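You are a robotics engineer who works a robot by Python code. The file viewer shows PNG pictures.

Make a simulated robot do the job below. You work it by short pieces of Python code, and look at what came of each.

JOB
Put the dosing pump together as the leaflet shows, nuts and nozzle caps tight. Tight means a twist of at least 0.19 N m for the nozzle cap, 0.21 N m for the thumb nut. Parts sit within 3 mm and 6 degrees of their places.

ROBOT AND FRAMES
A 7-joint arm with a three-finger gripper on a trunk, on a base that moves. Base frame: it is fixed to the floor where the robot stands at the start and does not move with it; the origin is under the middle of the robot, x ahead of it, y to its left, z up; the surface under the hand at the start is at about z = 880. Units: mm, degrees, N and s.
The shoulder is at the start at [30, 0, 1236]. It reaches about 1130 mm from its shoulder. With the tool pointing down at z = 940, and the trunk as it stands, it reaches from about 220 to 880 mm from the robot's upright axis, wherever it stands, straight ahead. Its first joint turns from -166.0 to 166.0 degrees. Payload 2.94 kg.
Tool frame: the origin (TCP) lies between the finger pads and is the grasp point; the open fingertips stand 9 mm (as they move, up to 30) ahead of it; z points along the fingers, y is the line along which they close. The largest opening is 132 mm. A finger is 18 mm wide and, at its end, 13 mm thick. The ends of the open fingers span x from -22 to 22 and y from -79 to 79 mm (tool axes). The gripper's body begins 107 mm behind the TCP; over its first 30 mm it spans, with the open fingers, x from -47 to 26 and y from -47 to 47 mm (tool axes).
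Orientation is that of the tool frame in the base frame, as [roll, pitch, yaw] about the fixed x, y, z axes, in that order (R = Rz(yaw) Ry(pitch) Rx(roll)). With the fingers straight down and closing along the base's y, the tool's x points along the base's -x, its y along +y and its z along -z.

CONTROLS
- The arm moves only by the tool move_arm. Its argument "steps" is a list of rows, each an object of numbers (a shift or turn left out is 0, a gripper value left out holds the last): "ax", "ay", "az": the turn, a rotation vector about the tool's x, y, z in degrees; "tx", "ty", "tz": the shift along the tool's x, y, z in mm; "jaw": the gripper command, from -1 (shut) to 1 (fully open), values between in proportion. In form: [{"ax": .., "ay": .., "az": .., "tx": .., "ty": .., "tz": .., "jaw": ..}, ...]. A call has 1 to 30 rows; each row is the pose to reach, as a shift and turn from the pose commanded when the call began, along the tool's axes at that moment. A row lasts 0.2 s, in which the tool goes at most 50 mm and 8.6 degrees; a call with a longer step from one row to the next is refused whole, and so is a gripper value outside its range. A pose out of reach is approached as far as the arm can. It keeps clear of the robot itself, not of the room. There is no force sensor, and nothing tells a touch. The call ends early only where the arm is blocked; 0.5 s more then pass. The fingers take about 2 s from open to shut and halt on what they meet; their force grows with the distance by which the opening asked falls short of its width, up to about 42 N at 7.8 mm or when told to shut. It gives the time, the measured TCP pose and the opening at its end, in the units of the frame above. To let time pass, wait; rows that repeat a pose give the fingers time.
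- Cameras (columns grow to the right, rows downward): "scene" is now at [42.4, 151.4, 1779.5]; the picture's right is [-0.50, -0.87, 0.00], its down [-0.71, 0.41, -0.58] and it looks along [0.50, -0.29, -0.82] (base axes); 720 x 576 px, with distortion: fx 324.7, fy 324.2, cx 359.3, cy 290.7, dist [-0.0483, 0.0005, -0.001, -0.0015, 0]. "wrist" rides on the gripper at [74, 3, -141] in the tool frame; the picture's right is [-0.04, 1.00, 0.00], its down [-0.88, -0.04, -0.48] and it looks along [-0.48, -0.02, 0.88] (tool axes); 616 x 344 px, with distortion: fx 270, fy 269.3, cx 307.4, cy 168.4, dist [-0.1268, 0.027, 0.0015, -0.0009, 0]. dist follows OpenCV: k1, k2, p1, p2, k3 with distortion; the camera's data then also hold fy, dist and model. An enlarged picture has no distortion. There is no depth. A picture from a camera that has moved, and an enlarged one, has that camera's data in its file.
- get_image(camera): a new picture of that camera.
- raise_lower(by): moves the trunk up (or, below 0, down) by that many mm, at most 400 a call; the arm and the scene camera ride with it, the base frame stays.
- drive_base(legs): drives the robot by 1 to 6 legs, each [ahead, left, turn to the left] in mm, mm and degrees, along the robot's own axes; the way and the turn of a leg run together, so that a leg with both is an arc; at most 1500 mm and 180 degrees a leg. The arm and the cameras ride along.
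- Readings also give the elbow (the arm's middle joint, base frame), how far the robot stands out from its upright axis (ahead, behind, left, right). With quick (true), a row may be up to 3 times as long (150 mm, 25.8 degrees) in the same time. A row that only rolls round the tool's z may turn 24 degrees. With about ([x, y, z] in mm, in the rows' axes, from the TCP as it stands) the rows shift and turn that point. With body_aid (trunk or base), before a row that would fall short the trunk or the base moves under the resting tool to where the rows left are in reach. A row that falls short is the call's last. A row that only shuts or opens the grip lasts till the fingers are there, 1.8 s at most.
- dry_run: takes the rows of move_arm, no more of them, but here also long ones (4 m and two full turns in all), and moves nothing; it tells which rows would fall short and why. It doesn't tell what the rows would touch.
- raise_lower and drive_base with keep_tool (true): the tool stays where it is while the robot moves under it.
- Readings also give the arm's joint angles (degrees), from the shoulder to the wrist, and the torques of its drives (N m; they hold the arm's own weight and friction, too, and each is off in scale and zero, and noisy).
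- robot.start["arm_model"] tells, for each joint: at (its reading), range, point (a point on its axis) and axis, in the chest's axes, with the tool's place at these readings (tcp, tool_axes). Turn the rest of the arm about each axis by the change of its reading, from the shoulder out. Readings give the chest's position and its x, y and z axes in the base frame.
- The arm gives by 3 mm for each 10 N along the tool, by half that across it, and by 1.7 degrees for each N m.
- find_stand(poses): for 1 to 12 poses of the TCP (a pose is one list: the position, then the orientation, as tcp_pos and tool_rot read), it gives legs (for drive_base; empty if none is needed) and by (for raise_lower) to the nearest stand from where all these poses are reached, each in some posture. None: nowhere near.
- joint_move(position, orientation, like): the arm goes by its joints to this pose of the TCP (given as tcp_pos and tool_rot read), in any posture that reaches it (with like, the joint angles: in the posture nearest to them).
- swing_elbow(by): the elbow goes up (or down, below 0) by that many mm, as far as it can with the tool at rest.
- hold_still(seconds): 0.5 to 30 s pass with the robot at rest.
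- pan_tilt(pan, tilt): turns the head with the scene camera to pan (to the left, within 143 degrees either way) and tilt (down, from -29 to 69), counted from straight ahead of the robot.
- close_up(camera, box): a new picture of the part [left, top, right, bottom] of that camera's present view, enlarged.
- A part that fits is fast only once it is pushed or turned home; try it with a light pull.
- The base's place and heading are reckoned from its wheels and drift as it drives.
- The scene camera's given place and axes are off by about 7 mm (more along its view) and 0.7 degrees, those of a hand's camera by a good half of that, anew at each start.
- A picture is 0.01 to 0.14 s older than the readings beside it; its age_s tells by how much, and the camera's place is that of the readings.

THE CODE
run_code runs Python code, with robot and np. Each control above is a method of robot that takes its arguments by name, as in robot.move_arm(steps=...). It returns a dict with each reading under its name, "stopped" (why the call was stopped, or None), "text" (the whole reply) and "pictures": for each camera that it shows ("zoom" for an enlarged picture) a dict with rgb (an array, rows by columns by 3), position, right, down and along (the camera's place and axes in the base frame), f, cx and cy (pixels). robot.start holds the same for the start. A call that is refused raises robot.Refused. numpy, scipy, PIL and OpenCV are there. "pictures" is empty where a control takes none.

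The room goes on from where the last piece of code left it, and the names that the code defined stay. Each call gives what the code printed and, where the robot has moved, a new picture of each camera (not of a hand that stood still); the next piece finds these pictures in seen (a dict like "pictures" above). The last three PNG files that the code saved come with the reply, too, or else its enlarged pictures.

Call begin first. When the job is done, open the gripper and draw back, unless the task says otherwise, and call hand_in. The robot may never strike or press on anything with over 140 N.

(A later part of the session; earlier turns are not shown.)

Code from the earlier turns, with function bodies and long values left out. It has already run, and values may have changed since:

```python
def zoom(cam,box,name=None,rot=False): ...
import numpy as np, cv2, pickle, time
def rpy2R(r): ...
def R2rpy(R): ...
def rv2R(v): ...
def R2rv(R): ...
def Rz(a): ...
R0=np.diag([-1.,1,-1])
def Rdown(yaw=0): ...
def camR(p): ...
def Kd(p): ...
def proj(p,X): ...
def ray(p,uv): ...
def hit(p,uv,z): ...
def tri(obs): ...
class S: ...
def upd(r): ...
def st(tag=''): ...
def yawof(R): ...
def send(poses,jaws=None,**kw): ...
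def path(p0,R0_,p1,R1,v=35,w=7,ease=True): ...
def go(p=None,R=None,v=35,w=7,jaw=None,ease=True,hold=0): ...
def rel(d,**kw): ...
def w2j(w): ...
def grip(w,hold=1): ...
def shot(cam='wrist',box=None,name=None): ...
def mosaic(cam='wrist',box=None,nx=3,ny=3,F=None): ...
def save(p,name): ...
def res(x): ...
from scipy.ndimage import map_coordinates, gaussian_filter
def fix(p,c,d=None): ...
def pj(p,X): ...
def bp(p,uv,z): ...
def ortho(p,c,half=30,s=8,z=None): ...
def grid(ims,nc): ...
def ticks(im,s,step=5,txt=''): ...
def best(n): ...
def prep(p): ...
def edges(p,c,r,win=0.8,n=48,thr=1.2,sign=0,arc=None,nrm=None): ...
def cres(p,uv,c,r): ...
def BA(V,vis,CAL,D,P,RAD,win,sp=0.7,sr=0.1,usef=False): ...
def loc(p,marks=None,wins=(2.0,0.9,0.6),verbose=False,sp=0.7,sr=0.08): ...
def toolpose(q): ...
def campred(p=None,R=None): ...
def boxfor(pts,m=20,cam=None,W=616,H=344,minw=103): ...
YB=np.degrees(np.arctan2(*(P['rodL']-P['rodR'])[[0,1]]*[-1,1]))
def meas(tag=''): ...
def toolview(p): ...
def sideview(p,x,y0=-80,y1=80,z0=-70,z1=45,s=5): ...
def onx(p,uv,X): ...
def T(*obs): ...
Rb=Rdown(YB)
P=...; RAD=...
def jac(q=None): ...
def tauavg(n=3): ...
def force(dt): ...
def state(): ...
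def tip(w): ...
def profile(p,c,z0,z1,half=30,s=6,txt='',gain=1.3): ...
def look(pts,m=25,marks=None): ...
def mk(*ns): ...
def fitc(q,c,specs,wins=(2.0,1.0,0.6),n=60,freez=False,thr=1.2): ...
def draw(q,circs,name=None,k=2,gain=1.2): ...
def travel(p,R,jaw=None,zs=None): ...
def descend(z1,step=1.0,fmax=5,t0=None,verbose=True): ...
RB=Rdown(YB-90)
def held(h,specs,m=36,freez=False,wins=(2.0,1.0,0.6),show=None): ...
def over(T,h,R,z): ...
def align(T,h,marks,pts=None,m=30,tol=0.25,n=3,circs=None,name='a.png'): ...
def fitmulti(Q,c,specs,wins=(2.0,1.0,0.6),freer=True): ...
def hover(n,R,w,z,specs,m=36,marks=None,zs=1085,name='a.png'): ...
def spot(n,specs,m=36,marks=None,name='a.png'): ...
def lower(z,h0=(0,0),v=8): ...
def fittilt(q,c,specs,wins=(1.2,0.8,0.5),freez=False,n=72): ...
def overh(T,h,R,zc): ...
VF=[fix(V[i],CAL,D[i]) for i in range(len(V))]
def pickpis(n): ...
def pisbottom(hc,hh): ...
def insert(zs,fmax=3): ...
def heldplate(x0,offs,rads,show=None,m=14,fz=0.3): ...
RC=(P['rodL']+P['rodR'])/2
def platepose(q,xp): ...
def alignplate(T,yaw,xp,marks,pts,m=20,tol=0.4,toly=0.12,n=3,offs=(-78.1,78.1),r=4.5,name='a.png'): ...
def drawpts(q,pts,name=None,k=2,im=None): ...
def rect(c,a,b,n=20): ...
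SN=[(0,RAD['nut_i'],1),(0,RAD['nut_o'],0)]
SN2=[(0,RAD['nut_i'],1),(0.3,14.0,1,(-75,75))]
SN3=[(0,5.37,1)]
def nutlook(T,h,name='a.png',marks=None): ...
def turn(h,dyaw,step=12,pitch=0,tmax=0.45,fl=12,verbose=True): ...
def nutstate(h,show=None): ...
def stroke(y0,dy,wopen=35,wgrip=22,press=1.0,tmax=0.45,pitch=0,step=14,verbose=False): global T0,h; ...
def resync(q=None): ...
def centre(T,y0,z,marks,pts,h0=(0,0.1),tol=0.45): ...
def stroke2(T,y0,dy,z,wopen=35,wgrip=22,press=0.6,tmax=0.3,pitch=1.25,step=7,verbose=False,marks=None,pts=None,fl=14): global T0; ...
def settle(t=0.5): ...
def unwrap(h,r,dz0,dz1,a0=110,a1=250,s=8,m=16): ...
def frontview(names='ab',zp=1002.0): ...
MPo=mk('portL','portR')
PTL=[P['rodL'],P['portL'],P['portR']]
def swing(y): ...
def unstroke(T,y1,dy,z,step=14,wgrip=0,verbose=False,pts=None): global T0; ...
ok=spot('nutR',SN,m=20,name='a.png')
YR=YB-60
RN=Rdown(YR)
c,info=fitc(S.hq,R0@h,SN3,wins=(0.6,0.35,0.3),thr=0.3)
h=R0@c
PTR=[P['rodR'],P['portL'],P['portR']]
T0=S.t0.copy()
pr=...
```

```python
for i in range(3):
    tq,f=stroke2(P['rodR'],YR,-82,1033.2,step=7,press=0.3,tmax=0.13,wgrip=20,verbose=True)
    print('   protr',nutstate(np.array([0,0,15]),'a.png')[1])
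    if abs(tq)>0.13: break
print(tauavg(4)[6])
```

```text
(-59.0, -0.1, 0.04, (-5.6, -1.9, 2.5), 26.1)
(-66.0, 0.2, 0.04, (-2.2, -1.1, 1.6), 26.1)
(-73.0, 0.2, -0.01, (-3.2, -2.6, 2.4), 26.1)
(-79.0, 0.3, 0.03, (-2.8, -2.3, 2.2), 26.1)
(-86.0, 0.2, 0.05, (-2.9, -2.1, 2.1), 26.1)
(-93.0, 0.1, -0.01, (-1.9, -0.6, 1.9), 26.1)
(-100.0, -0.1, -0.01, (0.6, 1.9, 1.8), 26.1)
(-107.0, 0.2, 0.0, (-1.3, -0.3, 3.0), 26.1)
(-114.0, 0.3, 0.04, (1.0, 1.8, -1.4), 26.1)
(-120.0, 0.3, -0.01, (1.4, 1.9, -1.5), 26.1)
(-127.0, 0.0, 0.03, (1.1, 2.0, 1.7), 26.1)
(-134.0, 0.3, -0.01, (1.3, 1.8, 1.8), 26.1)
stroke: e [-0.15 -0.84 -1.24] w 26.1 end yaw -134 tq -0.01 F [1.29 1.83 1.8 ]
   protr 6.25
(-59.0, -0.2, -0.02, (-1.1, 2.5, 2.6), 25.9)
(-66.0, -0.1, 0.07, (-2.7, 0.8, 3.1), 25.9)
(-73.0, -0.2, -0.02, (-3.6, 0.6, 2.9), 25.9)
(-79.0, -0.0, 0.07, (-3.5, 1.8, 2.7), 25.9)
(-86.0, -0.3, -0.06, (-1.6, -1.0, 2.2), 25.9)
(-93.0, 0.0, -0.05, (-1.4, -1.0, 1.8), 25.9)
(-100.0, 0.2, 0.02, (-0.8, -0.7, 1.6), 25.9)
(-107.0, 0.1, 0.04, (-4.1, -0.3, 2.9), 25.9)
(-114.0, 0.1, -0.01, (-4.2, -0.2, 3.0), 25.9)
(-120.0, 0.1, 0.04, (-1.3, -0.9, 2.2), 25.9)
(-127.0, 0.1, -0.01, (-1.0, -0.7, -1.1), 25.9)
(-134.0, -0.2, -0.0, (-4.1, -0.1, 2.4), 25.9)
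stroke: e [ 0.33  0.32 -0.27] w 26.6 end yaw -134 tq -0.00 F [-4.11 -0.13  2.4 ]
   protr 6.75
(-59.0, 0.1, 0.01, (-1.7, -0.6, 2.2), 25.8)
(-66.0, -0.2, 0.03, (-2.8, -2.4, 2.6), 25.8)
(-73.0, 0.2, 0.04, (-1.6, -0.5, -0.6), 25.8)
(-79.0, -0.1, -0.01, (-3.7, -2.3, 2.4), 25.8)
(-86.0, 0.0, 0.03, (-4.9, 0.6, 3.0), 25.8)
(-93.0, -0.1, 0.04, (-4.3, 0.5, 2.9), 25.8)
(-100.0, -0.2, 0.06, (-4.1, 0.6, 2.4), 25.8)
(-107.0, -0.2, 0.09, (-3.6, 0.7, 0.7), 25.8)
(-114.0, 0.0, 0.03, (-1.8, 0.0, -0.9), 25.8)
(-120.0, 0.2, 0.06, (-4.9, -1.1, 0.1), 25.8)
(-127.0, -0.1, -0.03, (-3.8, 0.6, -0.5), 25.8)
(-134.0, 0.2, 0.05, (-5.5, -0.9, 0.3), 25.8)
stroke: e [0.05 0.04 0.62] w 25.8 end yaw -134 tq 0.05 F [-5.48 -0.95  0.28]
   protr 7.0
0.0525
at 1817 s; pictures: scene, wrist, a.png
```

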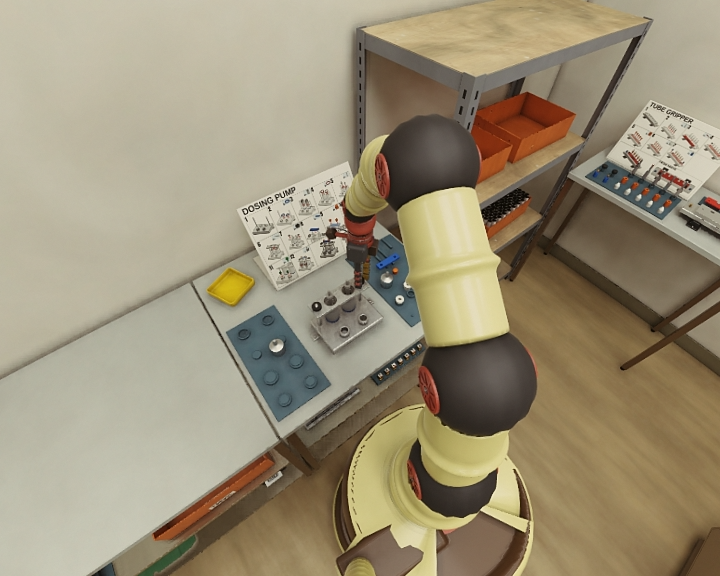

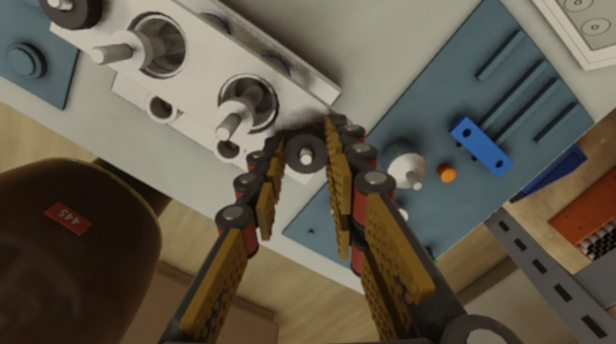

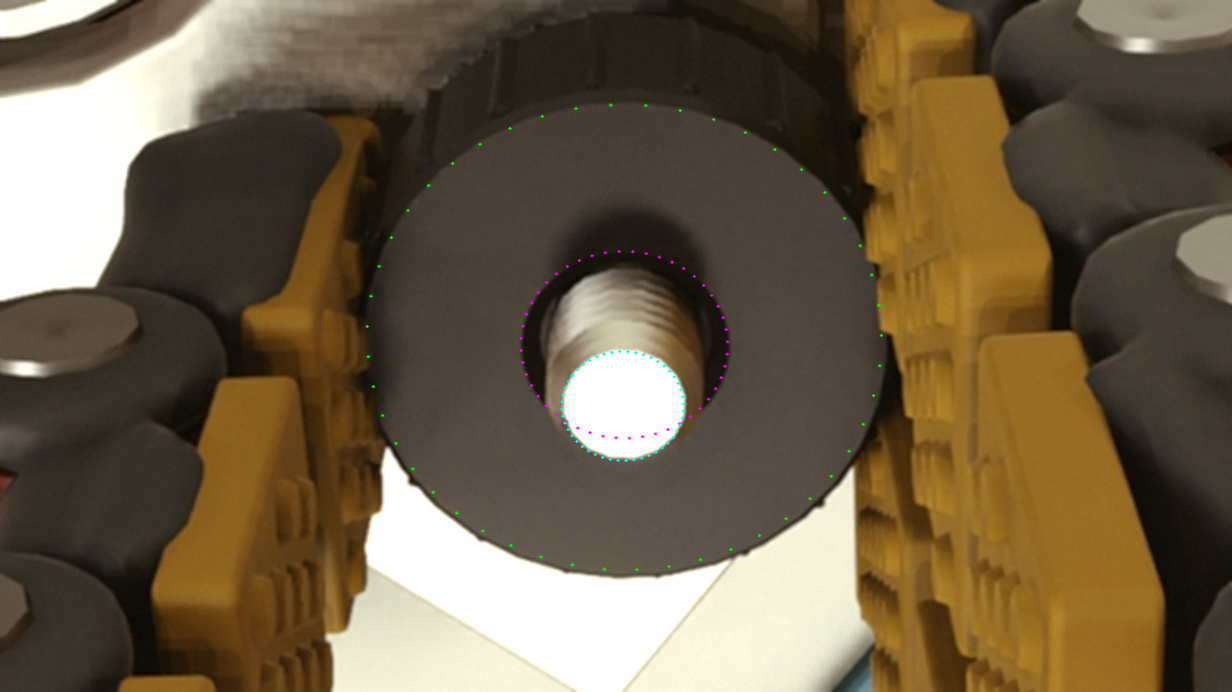

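```python
def turn(h,dyaw,step=12,pitch=0,tmax=0.45,fl=12,verbose=True):
    ax=S.cp+S.cR@np.array([h[0],h[1],0]); n=int(np.ceil(abs(dyaw)/step)); out=[]; S.tqs=[]
    for k in range(n):
        a=dyaw/n; p0,Rs=S.cp.copy(),S.cR.copy(); m=int(np.ceil(abs(a)/6))
        ps=[(ax+Rz(a*j/m)@(p0-ax)+[0,0,pitch*a*j/m/360],Rz(a*j/m)@Rs) for j in range(1,m+1)]
        send(ps); ta=S.tau[6]; t=tauavg(1); f=force(t-T0); tq=(ta+t[6])/2; S.tqs.append(round(float(tq),2))
        out.append((round(float(yawof(S.cR)),0),round(float(yawof(S.R)-yawof(S.cR)),1),round(float(tq),2),tuple(np.round(f,1).tolist()),S.w))
        if abs(tq)>tmax or np.linalg.norm(f)>fl: break
    if verbose:
        for o in out: print(o)
    return tq,f
NUT={'L':(P['rodL'],YB+120,PTL),'R':(P['rodR'],YR,PTR)}
def leave(z=1105):
    grip(36); settle(0.6); y=yawof(S.cR); go(S.cp+[0,0,20],v=6); go([S.cp[0],S.cp[1],z],v=15)
def tonut(s,z=1034):
    T,y,pts=NUT[s]; travel([*T[:2],1060],Rdown(y),jaw=w2j(35),zs=1105); centre(T,y,1060,MPo,pts); go([S.cp[0],S.cp[1],z],v=6)
def nstroke(s,z=1033.2,tmax=0.5,step=9,dy=-82):
    T,y,pts=NUT[s]; tq,f=stroke2(T,y,dy,z,step=step,press=0.3,tmax=tmax,wgrip=19.5); pr=nutstate(np.array([0,0,z-1017.3]),'a.png')[1]
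    print('  ',s,'torques',S.tqs,'mean %.2f'%np.mean(S.tqs),'protr',pr); return np.mean(S.tqs),max(S.tqs),pr
leave(); tonut('L')
for i in range(3):
    m_,mx,pr=nstroke('L')
    if m_>0.1 or pr>=7.2: break
```

```text
stroke: e [ 0.23 -0.6  -0.76] w 25.8 end yaw 46 tq -0.01 F [-2.83 -0.8  -1.71]
   L torques [0.03, 0.02, 0.03, -0.02, 0.04, 0.09, 0.04, -0.02, -0.02, -0.01] mean 0.02 protr 6.25
stroke: e [-0.08 -0.08 -0.77] w 25.9 end yaw 46 tq -0.02 F [ 4.83 -0.99 -0.1 ]
   L torques [-0.02, 0.05, 0.0, 0.07, 0.06, 0.06, 0.07, 0.06, 0.09, -0.02] mean 0.04 protr 7.0
stroke: e [-0.17 -0.04  1.02] w 26.2 end yaw 46 tq 0.04 F [ 1.51 -2.25  2.54]
   L torques [0.03, 0.01, 0.04, 0.04, 0.05, 0.09, 0.08, 0.04, 0.17, 0.04] mean 0.06 protr 7.0
at 1898 s; pictures: scene, wrist, a.png
```

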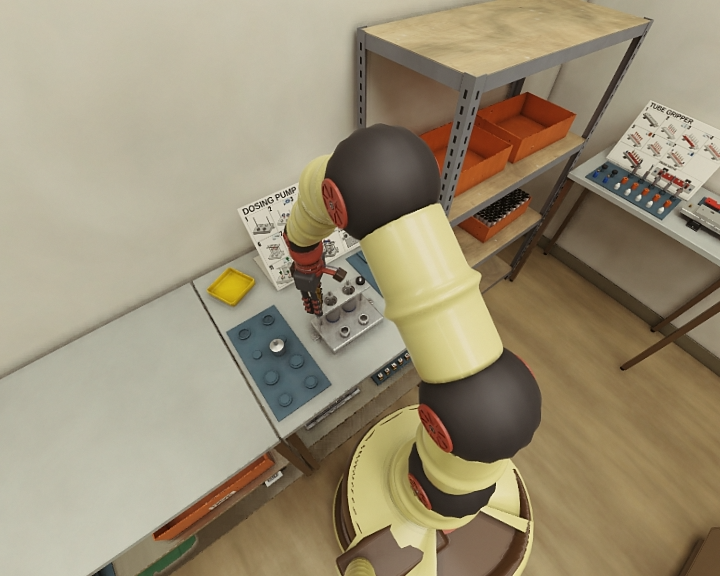

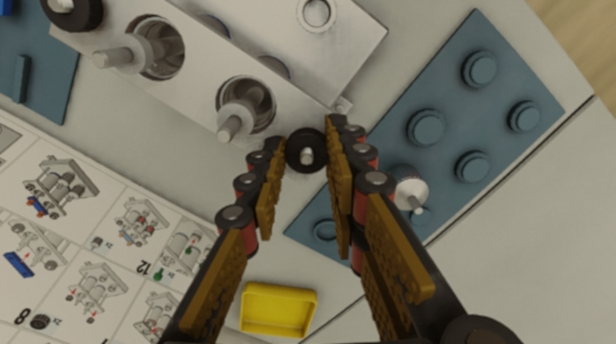

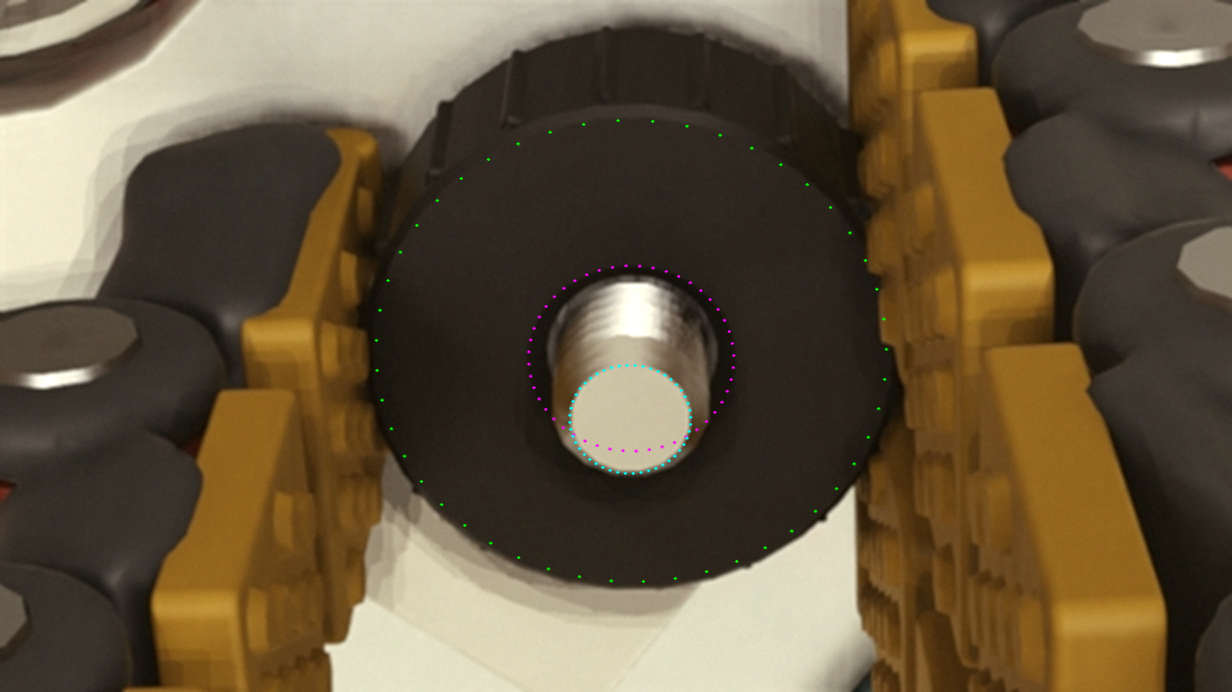

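```python
nstroke('L')
leave(); tonut('R')
for i in range(2):
    m_,mx,pr=nstroke('R')
```

```text
stroke: e [-0.1  -0.35 -0.64] w 26.4 end yaw 46 tq 0.11 F [ 3.87 -2.78 -1.09]
   L torques [0.14, 0.13, 0.02, 0.1, 0.11, 0.12, 0.15, 0.12, 0.15, 0.11] mean 0.12 protr 7.25
stroke: e [ 0.22  0.44 -0.33] w 25.9 end yaw -134 tq 0.17 F [-0.91  2.28 -0.97]
   R torques [0.07, 0.12, 0.17, 0.11, 0.15, 0.13, 0.15, 0.21, 0.14, 0.17] mean 0.14 protr 7.0
stroke: e [-0.33 -0.02  0.26] w 26.6 end yaw -134 tq 0.28 F [ 2.97  3.09 -4.68]
   R torques [0.22, 0.13, 0.2, 0.16, 0.23, 0.23, 0.26, 0.22, 0.26, 0.28] mean 0.22 protr 7.0
at 1973 s; pictures: scene, wrist, a.png
```

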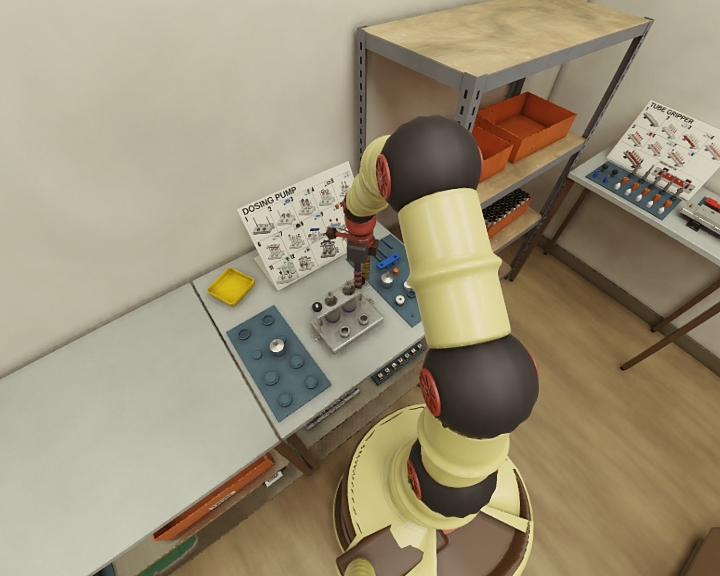

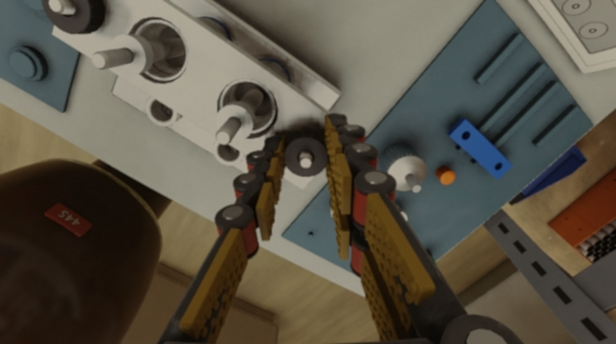

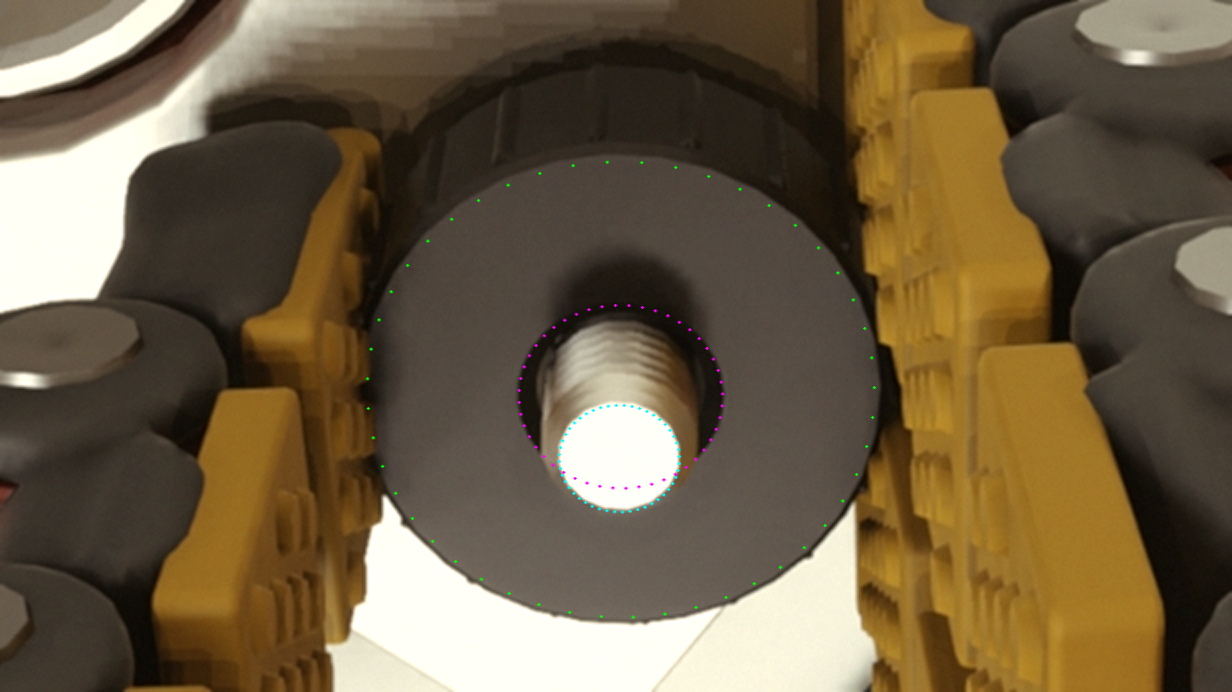

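```python
def knurl(hz):
    c,pr,q=nutstate(S.hn); S.hn=c
    a=np.arange(140,220,0.25); z=np.arange(-9,-2.5,0.25); A,Z=np.meshgrid(np.radians(a),z)
    uv=pj(q,R0@c+np.c_[14.1*np.cos(A.ravel()),14.1*np.sin(A.ravel()),Z.ravel()])
    I=map_coordinates(q['rgb'].astype(float).mean(2),uv.T[::-1],order=1).reshape(A.shape).mean(0)
    g=gaussian_filter(I,2,order=1)**2; ph=np.degrees(np.angle((g*np.exp(1j*np.radians(a)*18)).sum()))/18
    return ph,c,pr
def tracked(s,z=1033.0,n=10,step=8,tmax=0.55,wgrip=0):
    global T0
    T,y,pts=NUT[s]
    if S.jaw<w2j(35)-0.01: grip(35); settle()
    swing(y); e=centre(T,y,z,MPo,pts); T0=tauavg(1); grip(wgrip); settle(0.6)
    S.hn=np.array([0,0,z-1017.2]); ph0,c,pr=knurl(0); out=[]
    for k in range(n):
        tq,f=turn([0,0.1,0],-step,step=step,pitch=1.25,tmax=1,verbose=False); ph,c,pr=knurl(0); slip=(ph-ph0+7)%20-7; ph0=ph
        out.append('%.2f/%.1f/x%.1f'%(tq,slip,c[0]))
        if tq>tmax or np.linalg.norm(f)>15: break
    print(s,'tq/slip/x:',' '.join(out),'protr',pr,'F',f)
leave(); tonut('L'); tracked('L'); tracked('L')
```

```text
L tq/slip/x: 0.21/6.0/x-2.4 0.19/3.9/x-2.8 0.24/0.6/x-2.9 0.25/0.6/x-2.9 0.25/-0.3/x-2.9 0.28/0.6/x-2.9 0.35/0.5/x-2.8 0.49/-0.7/x-2.7 0.66/7.8/x-2.5 protr 7.25 F [-5.32 -3.4   3.67]
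L tq/slip/x: 0.22/7.7/x-1.4 0.33/8.8/x-2.5 0.74/5.8/x-2.2 protr 7.0 F [ 1.53 -5.88  0.98]
at 2023 s; pictures: scene, wrist, 3159_zoom.png, 3162_zoom.png, 3165_zoom.png
```

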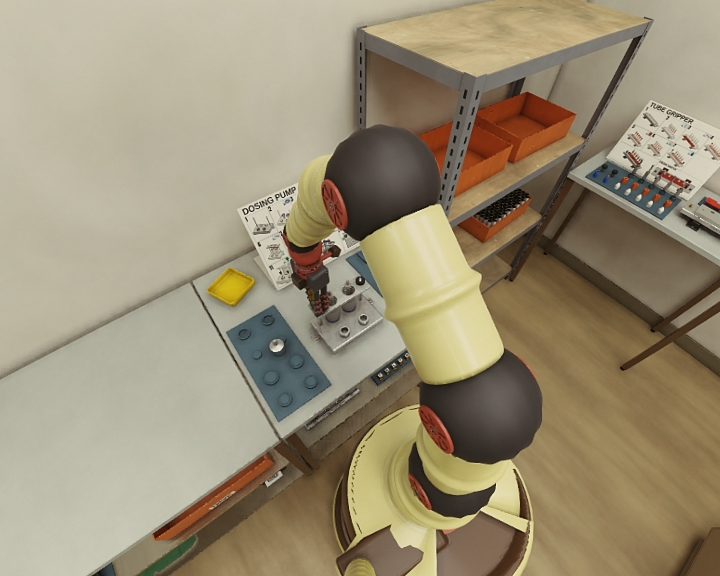

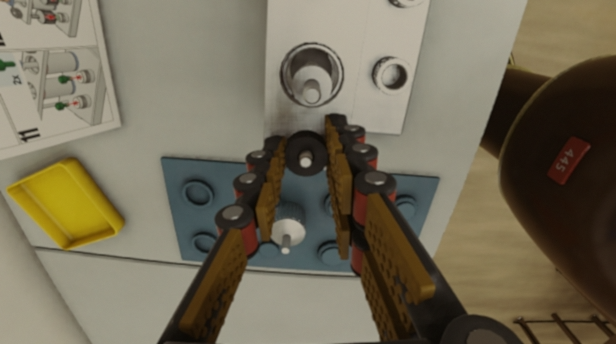

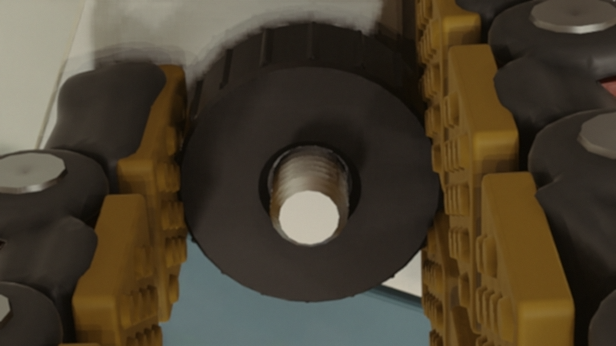

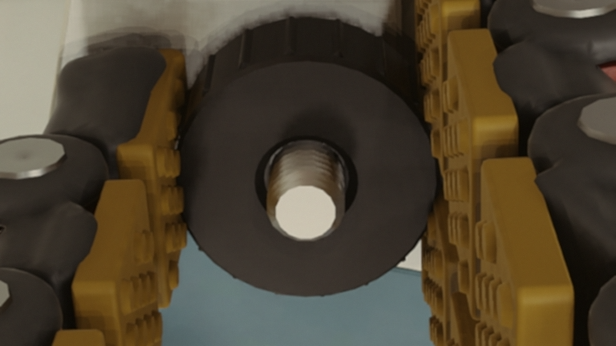

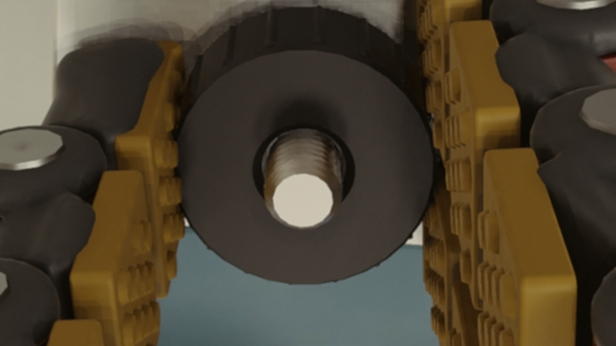

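```python
leave(); tonut('R'); tracked('R',tmax=0.5)
if S.tqs[-1]<0.5: tracked('R',tmax=0.5)
print(tauavg(3)[6]); nutstate(S.hn,'a.png');
```

```text
R tq/slip/x: 0.29/4.8/x0.2 0.33/5.2/x-0.2 0.17/7.6/x-0.8 0.29/8.1/x-1.4 0.26/5.6/x-2.5 0.32/4.0/x-2.5 0.48/2.3/x-2.7 0.59/8.8/x-3.2 protr 7.25 F [ 1.94  2.51 -2.06]
0.5433333333333333
at 2057 s; pictures: scene, wrist, a.png
```

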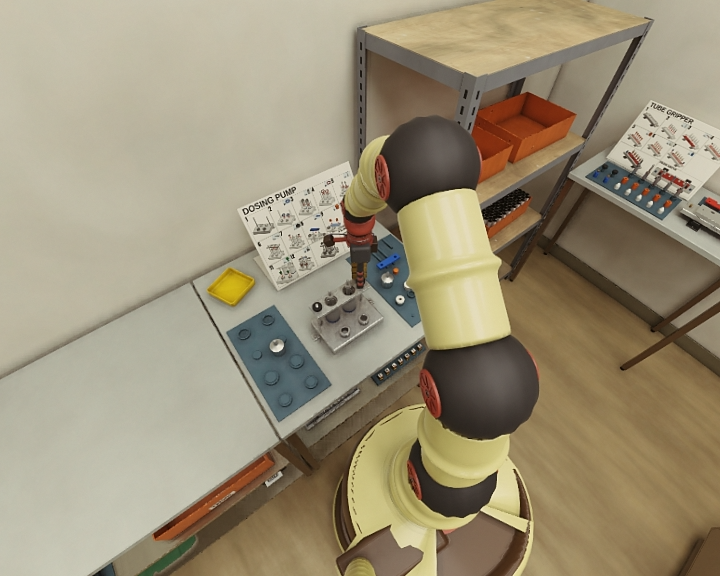

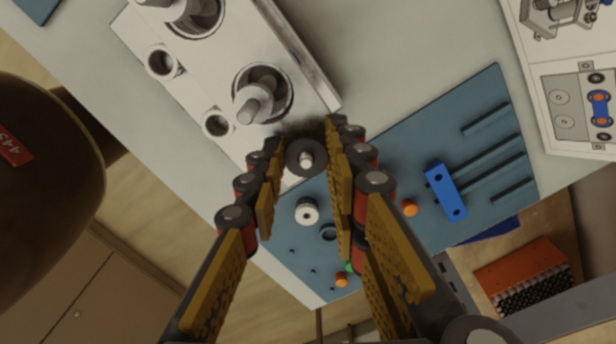

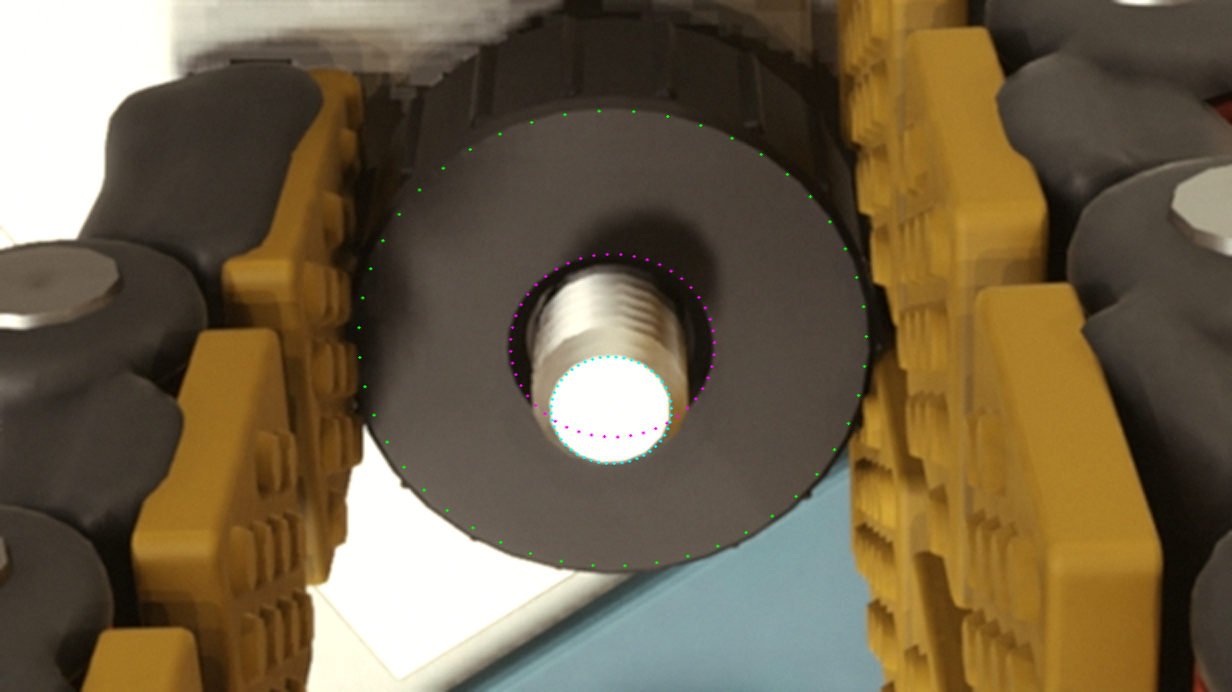

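```python
leave(); go(None,Rb)
q,out=frontview('bc',1001.3)
Q=[q]; go([420,-85,1110],Rb,v=20)
for R in [Rb,RB]:
    go([RC[0],RC[1],1115],R,jaw=w2j(110),hold=1); settle()
    q=look([P['cL'],P['cR'],P['portL'],P['portR']],24,MPo); Q.append(q); print(toolpose(q)[0]-S.cp,q['fit'])
cs=[]
for n in 'LR':
    r_=fitmulti(Q[1:],P['c'+n],[(0,10,0)]); P['c'+n]=r_[0]; print('collar',r_)
    r_=fitmulti(Q[1:],P['c'+n]+[0,0,20.5],[(0,3,0)],wins=(1.2,0.8,0.5)); P['p'+n]=r_[0]; print('pin',r_); cs+=[(P['c'+n],10,0),(P['p'+n],3,1)]
print(np.linalg.norm(P['pL']-P['pR']))
save(grid([draw(q,cs,k=1) for q in Q[1:]],2),'a.png')
```

```text
[-0.87  2.5  -3.46] {'portL:port_i': (22, 0.09), 'portL:port_o': (18, 0.08), 'portR:port_i': (23, 0.09), 'portR:port_o': (16, 0.09)}
[0.33 2.29 0.92] {'portL:port_i': (35, 0.07), 'portL:port_o': (40, 0.05), 'portR:port_i': (37, 0.08), 'portR:port_o': (37, 0.07)}
[ 0.48  1.51 -0.81] {'portL:port_i': (31, 0.07), 'portL:port_o': (40, 0.08), 'portR:port_i': (33, 0.12), 'portR:port_o': (37, 0.1)}
collar (array([ 558.55,  -35.98, 1032.12]), array([10.08]), 0.06942760331217102, 106)
pin (array([ 558.24,  -36.1 , 1054.53]), array([3.17]), 0.08102817801241646, 104)
collar (array([ 567.26,  -98.84, 1031.36]), array([10.06]), 0.06572418896897236, 96)
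pin (array([ 567.25,  -98.78, 1052.66]), array([3.02]), 0.09044249672737115, 111)
63.352701366680265
at 2083 s; pictures: scene, wrist, b.png, c.png, a.png
```

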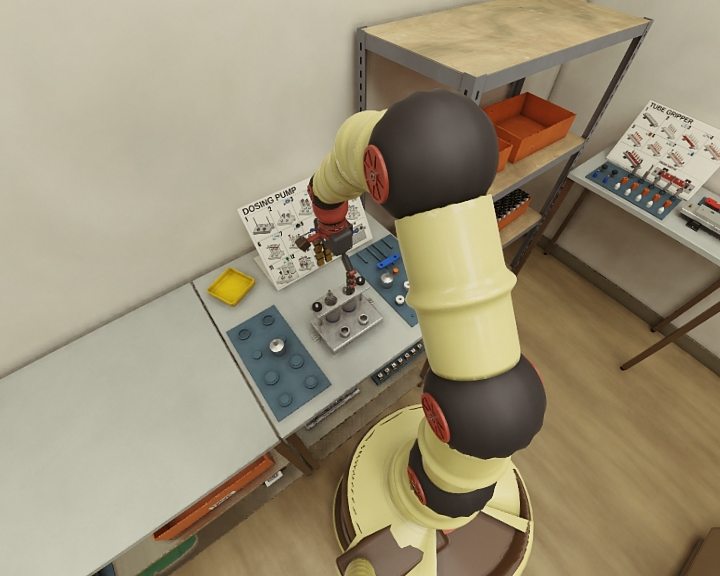

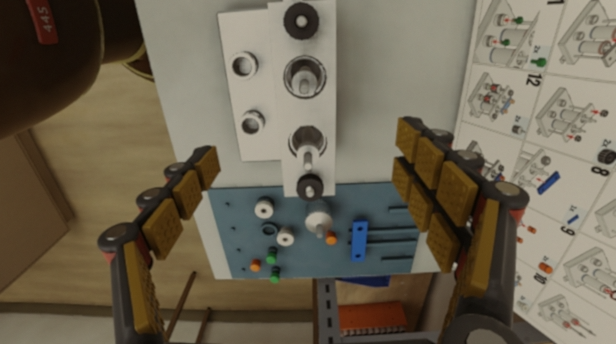

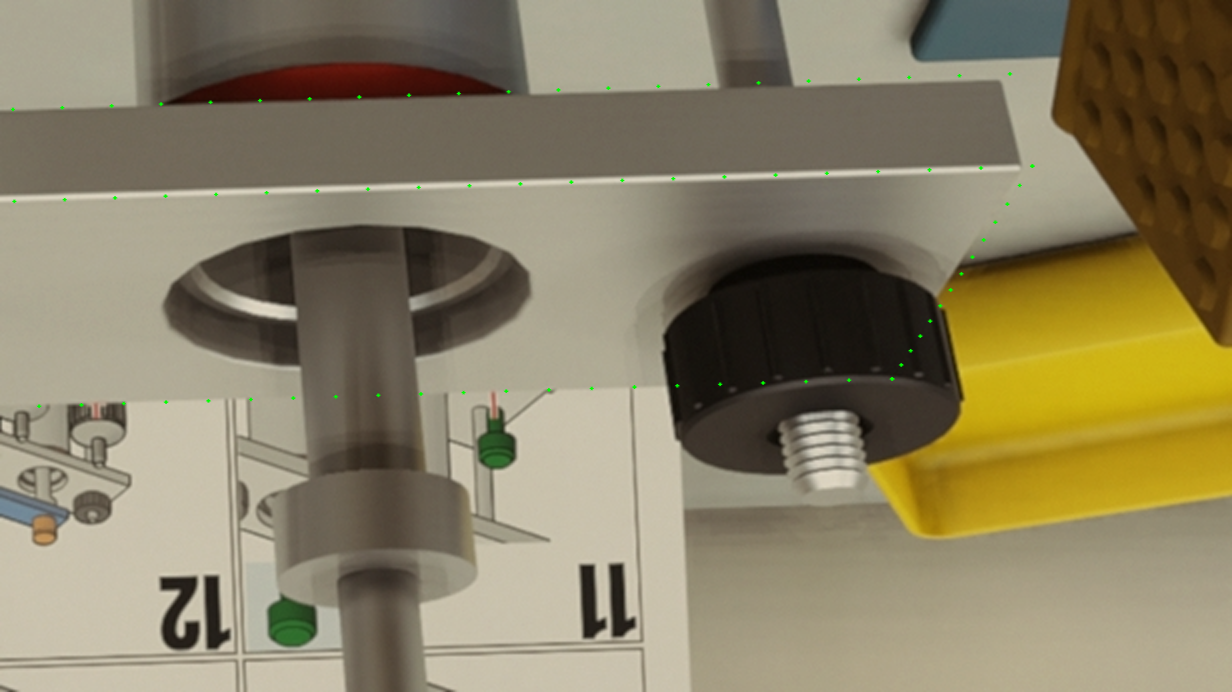

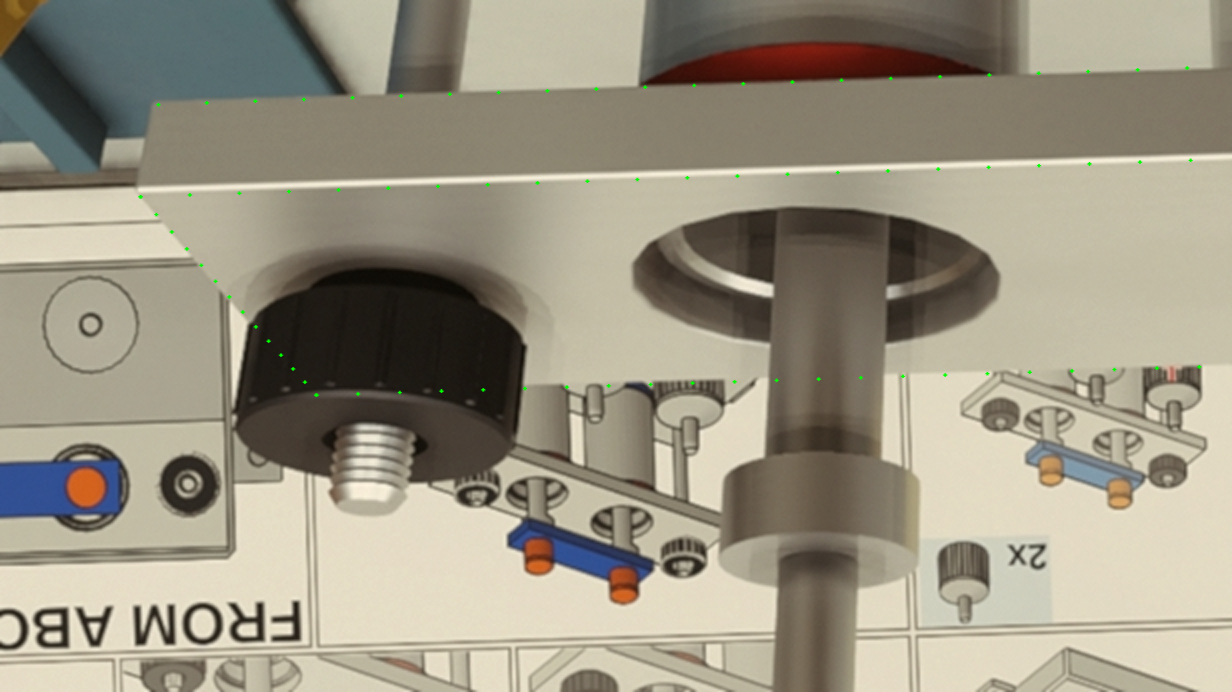

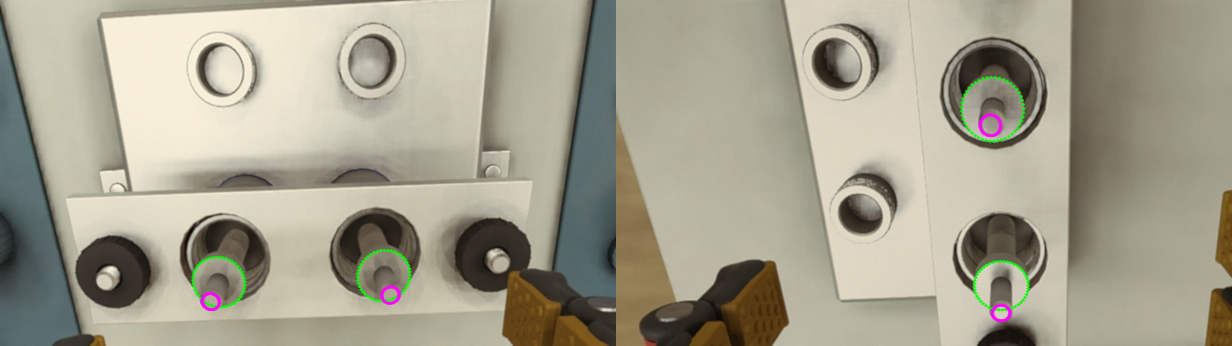

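```python
resync(Q[-1]); go(None,RB)
P['pL']=np.array([558.5,-36.0,1052.7]); P['pR']=np.array([567.25,-98.8,1052.7]); P['cL'][2]=P['cR'][2]=1031.6
YC=(P['yokeL']+P['yokeR'])/2; YY=np.degrees(np.arctan2(*(P['yokeL']-P['yokeR'])[[0,1]]*[-1,1])); print(YC,YY)
travel([YC[0],YC[1],965],Rdown(YY-90),jaw=w2j(38),zs=1115); settle()
MY=mk('yokeL','yokeR')
q=look([P['yokeL'],P['yokeR'],P['orB']],18,MY); tp,tR=toolpose(q); print(tp-S.cp,tR.T@(YC-tp),yawof(tR),q['fit'],q['d'])
draw(q,[(P[n],RAD[k],0) for n,k,s in MY+mk('orB')],'a.png');
```

```text
resync by [ 0.48  1.51 -0.81] [-0.13 -0.1   0.11] read [-0.83  1.62  0.  ]
[ 676.76 -319.75  903.82] 7.948865804033401
[ 0.53  0.11 -0.24] [-0.03 -0.53 60.94] -81.99500568345209 {'yokeL:yoke': (40, 0.31), 'yokeR:yoke': (40, 0.17)} [ 0.33 -0.13 -0.72  0.01 -0.01  0.  ]
at 2089 s; pictures: scene, wrist, a.png
```

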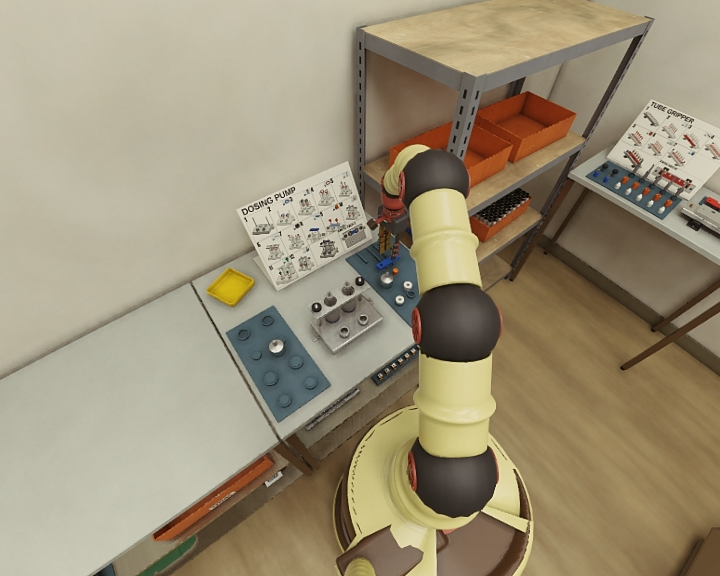

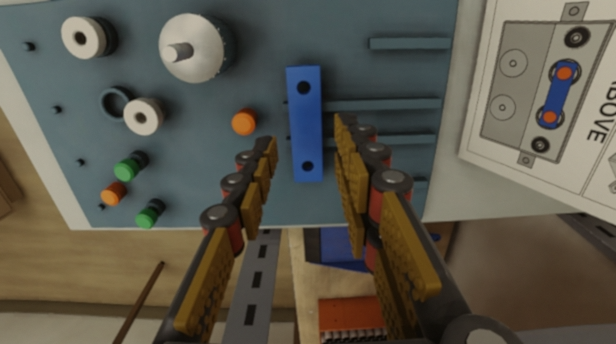

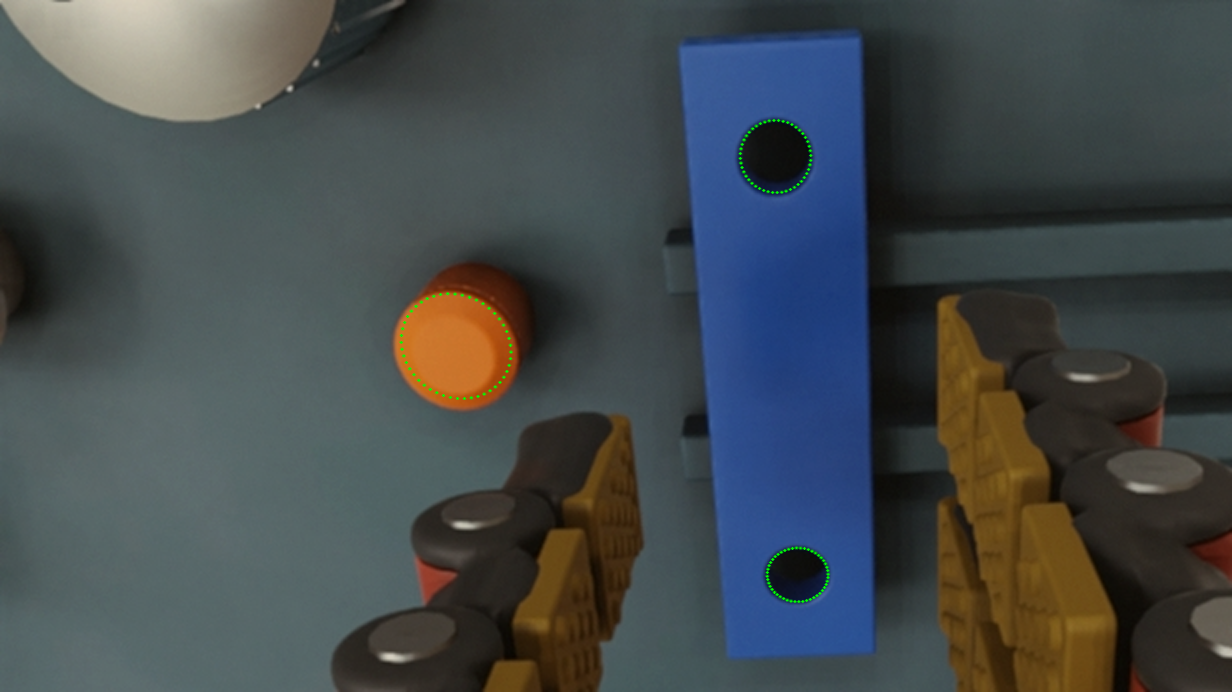

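```python
rel([-0.5,0,0]); go([S.cp[0],S.cp[1],930],v=8,hold=1)
f=descend(923,step=1.0,fmax=2)
q=look([P['yokeL'],P['yokeR']],14,MY); tp,tR=toolpose(q); hy=tR.T@(YC-tp); print(tp,tp-S.cp,hy)
rel([0,0,max(0.5,tp[2]-S.cp[2]) if f[2]>2 else 0]+S.cR@np.array([hy[0],hy[1]-0.1,0]))
grip(19); settle(0.8); st(); rel([0,0,5],v=2); rel([0,0,20],v=6,hold=1); settle()
OFY=[-32,32]; RDY=[4.9,4.9]
xy_=heldplate([0,0.1,-hy[2],0,0,0],OFY,RDY,'a.png',fz=1.0)
```

```text
[(929.0, -0.3, -0.2, 0.1), (928.0, -0.4, 0.1, 0.6), (927.0, -0.2, 0.1, 0.4), (926.0, -0.4, -0.2, 0.4), (925.0, -0.3, -0.1, -0.0), (924.0, -1.1, 1.2, 2.9)]
[ 677.04 -320.08  924.88] [ 0.78 -0.33  0.88] [ 0.38 -0.27 21.06]
 p [ 674.6 -320.2  925.5] cmd [ 675.84 -319.43  924.88] d [-1.24 -0.77  0.62] rot err [0.17 0.23 0.05] yaw -82.0 w 24.2 t 2101.7
heldplate [ -2.58  -0.16 -12.73   2.97   4.86  -0.41] res 0.04040102957842562 [48, 41]
at 2106 s; pictures: scene, wrist, a.png
```

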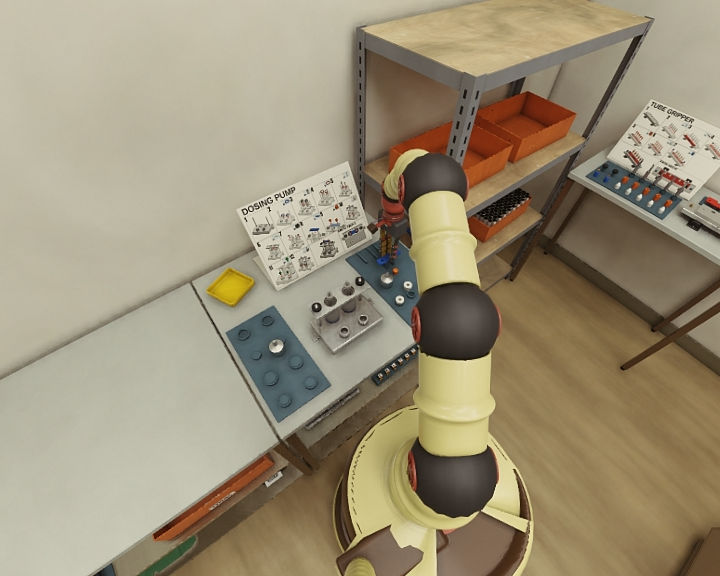

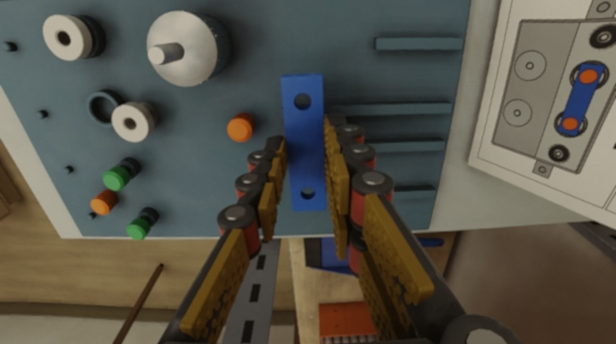

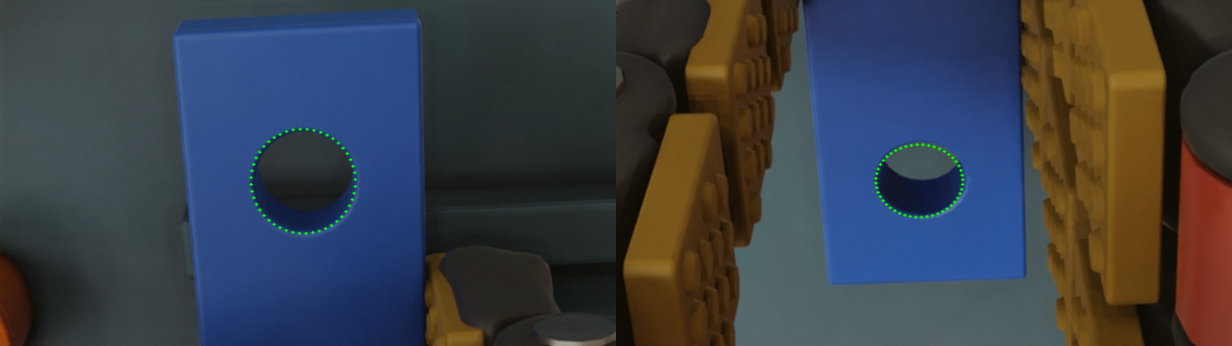

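```python
def yokeholes(hz,show=None):
    cs=[];ims=[]
    for sx in (32,-32):
        c,im=held(np.array([sx,0.1,hz]),[(0,5.05,1)],m=10,wins=(1.5,0.8,0.5)); cs.append(c); ims.append(im)
    if show: save(grid(ims,2),show)
    d=cs[0]-cs[1]; print('spacing',np.linalg.norm(d),'mid',(cs[0]+cs[1])/2,'angle',np.degrees(np.arctan2(d[1],d[0]))); return cs
cs=yokeholes(20.8,'a.png')
shot('scene',[355,225,425,281],'b.png');
```

```text
held [31.79 -0.51 20.8 ] [(60, 0.11, 0.12)]
held [-32.54  -0.44  20.8 ] [(60, 0.1, 0.1)]
spacing 64.32574462280802 mid [-0.37 -0.48 20.8 ] angle -0.06126733746898448
at 2106 s; pictures: a.png, b.png
```

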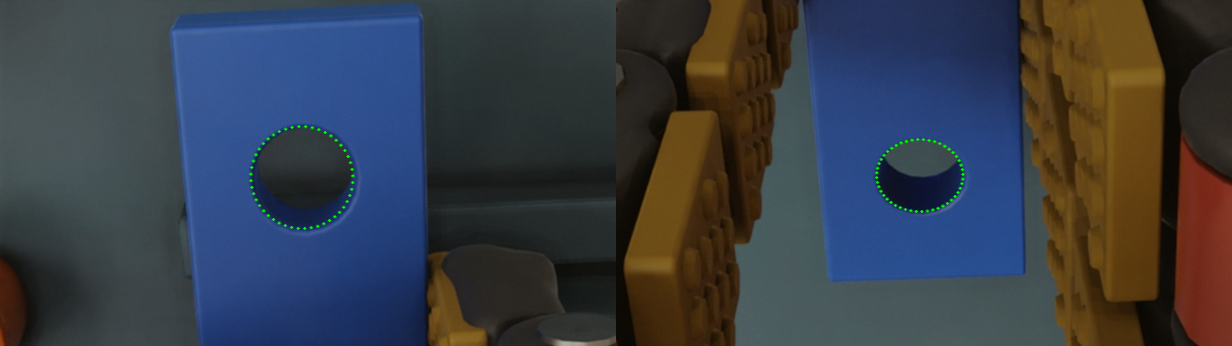

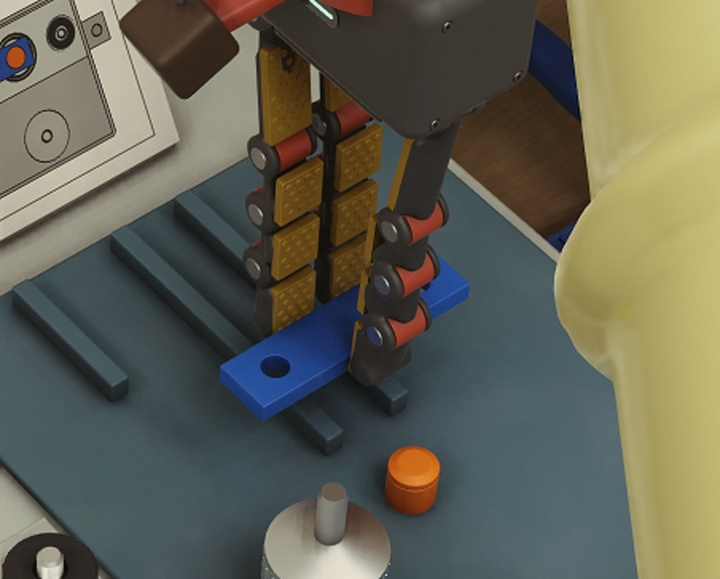

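```python
xy_=np.array([0.37,-0.38,-20.8,0,0,0.06])
PM=(P['pL']+P['pR'])/2; YPn=np.degrees(np.arctan2(*(P['pL']-P['pR'])[[0,1]]*[-1,1])); print(PM,YPn)
RT=Rdown(YPn-90)
travel(over(PM,R0@xy_[:3],RT,1086),RT,zs=1120)
q=alignplate(PM,YPn,xy_,MPo,[P['pL'],P['pR'],P['portL'],P['portR']],m=18,n=3,offs=(-32,32),r=5.1,toly=0.25)
f=insert([(1055,1.0)],fmax=4)
q=look([P['pL'],P['pR'],P['portL'],P['portR']],18,MPo); print(platepose(q,xy_)); draw(q,[],'b.png'); st()
```

```text
[ 562.88  -67.4  1052.7 ] 7.932024726310958
centre [ 563.1   -68.15 1066.84] err [-0.22  0.75] yaw err -0.25 slope -0.05 4
centre [ 562.58  -66.72 1067.15] err [ 0.29 -0.68] yaw err 0.28 slope -0.01 4
centre [ 562.57  -66.63 1067.13] err [ 0.3  -0.77] yaw err 0.28 slope -0.01 4
{'portL:port_i': (31, 0.1), 'portL:port_o': (40, 0.09), 'portR:port_i': (33, 0.21), 'portR:port_o': (32, 0.12)}
[(1085.0, 0.2, -0.0, -0.0), (1084.0, -0.2, -0.1, -0.4), (1083.0, -0.2, -0.2, 0.3), (1082.0, -0.2, 0.0, 1.4), (1081.0, -0.1, -0.1, -0.4), (1080.0, -0.2, -0.2, 0.0), (1079.0, 0.0, -0.3, -0.2), (1078.0, -0.2, -0.3, -0.0), (1077.0, -0.2, -0.2, -0.1), (1076.0, -0.1, -0.3, 0.2), (1075.0, 0.1, -0.3, -0.1), (1074.0, -0.2, -0.4, 0.1), (1073.0, 0.1, -0.1, -0.2), (1072.0, -0.0, -0.4, -0.1), (1071.0, 0.2, 0.2, -0.2), (1070.0, 0.0, -0.4, -0.2), (1069.0, 0.1, -0.4, -0.3), (1068.0, 0.0, -0.3, -0.2), (1067.0, 0.1, -0.1, -0.4), (1066.0, 0.2, 0.1, -0.1), (1065.0, 0.1, -0.0, -0.6), (1064.0, -0.1, -0.4, -0.0), (1063.0, 0.2, -0.4, -0.2), (1062.0, 0.1, 0.1, -0.5), (1061.0, 0.2, 0.0, -0.2), (1060.0, -0.0, -0.5, -0.1), (1059.0, -0.6, -0.1, 2.8), (1058.0, -0.6, -0.4, 4.0), (1057.0, -0.9, -0.8, 8.5)]
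(array([ 563.8 ,  -67.12, 1039.92]), array([ 0.14, -0.99, -0.  ]), np.float64(8.171946612520331))
 p [ 562.8  -67.3 1060.8] cmd [ 563.27  -66.91 1057.  ] d [-0.47 -0.39  3.8 ] rot err [-0.09 -0.11  0.14] yaw -81.9 w 24.2 t 2145.8
at 2146 s; pictures: scene, wrist, a.png, b.png
```

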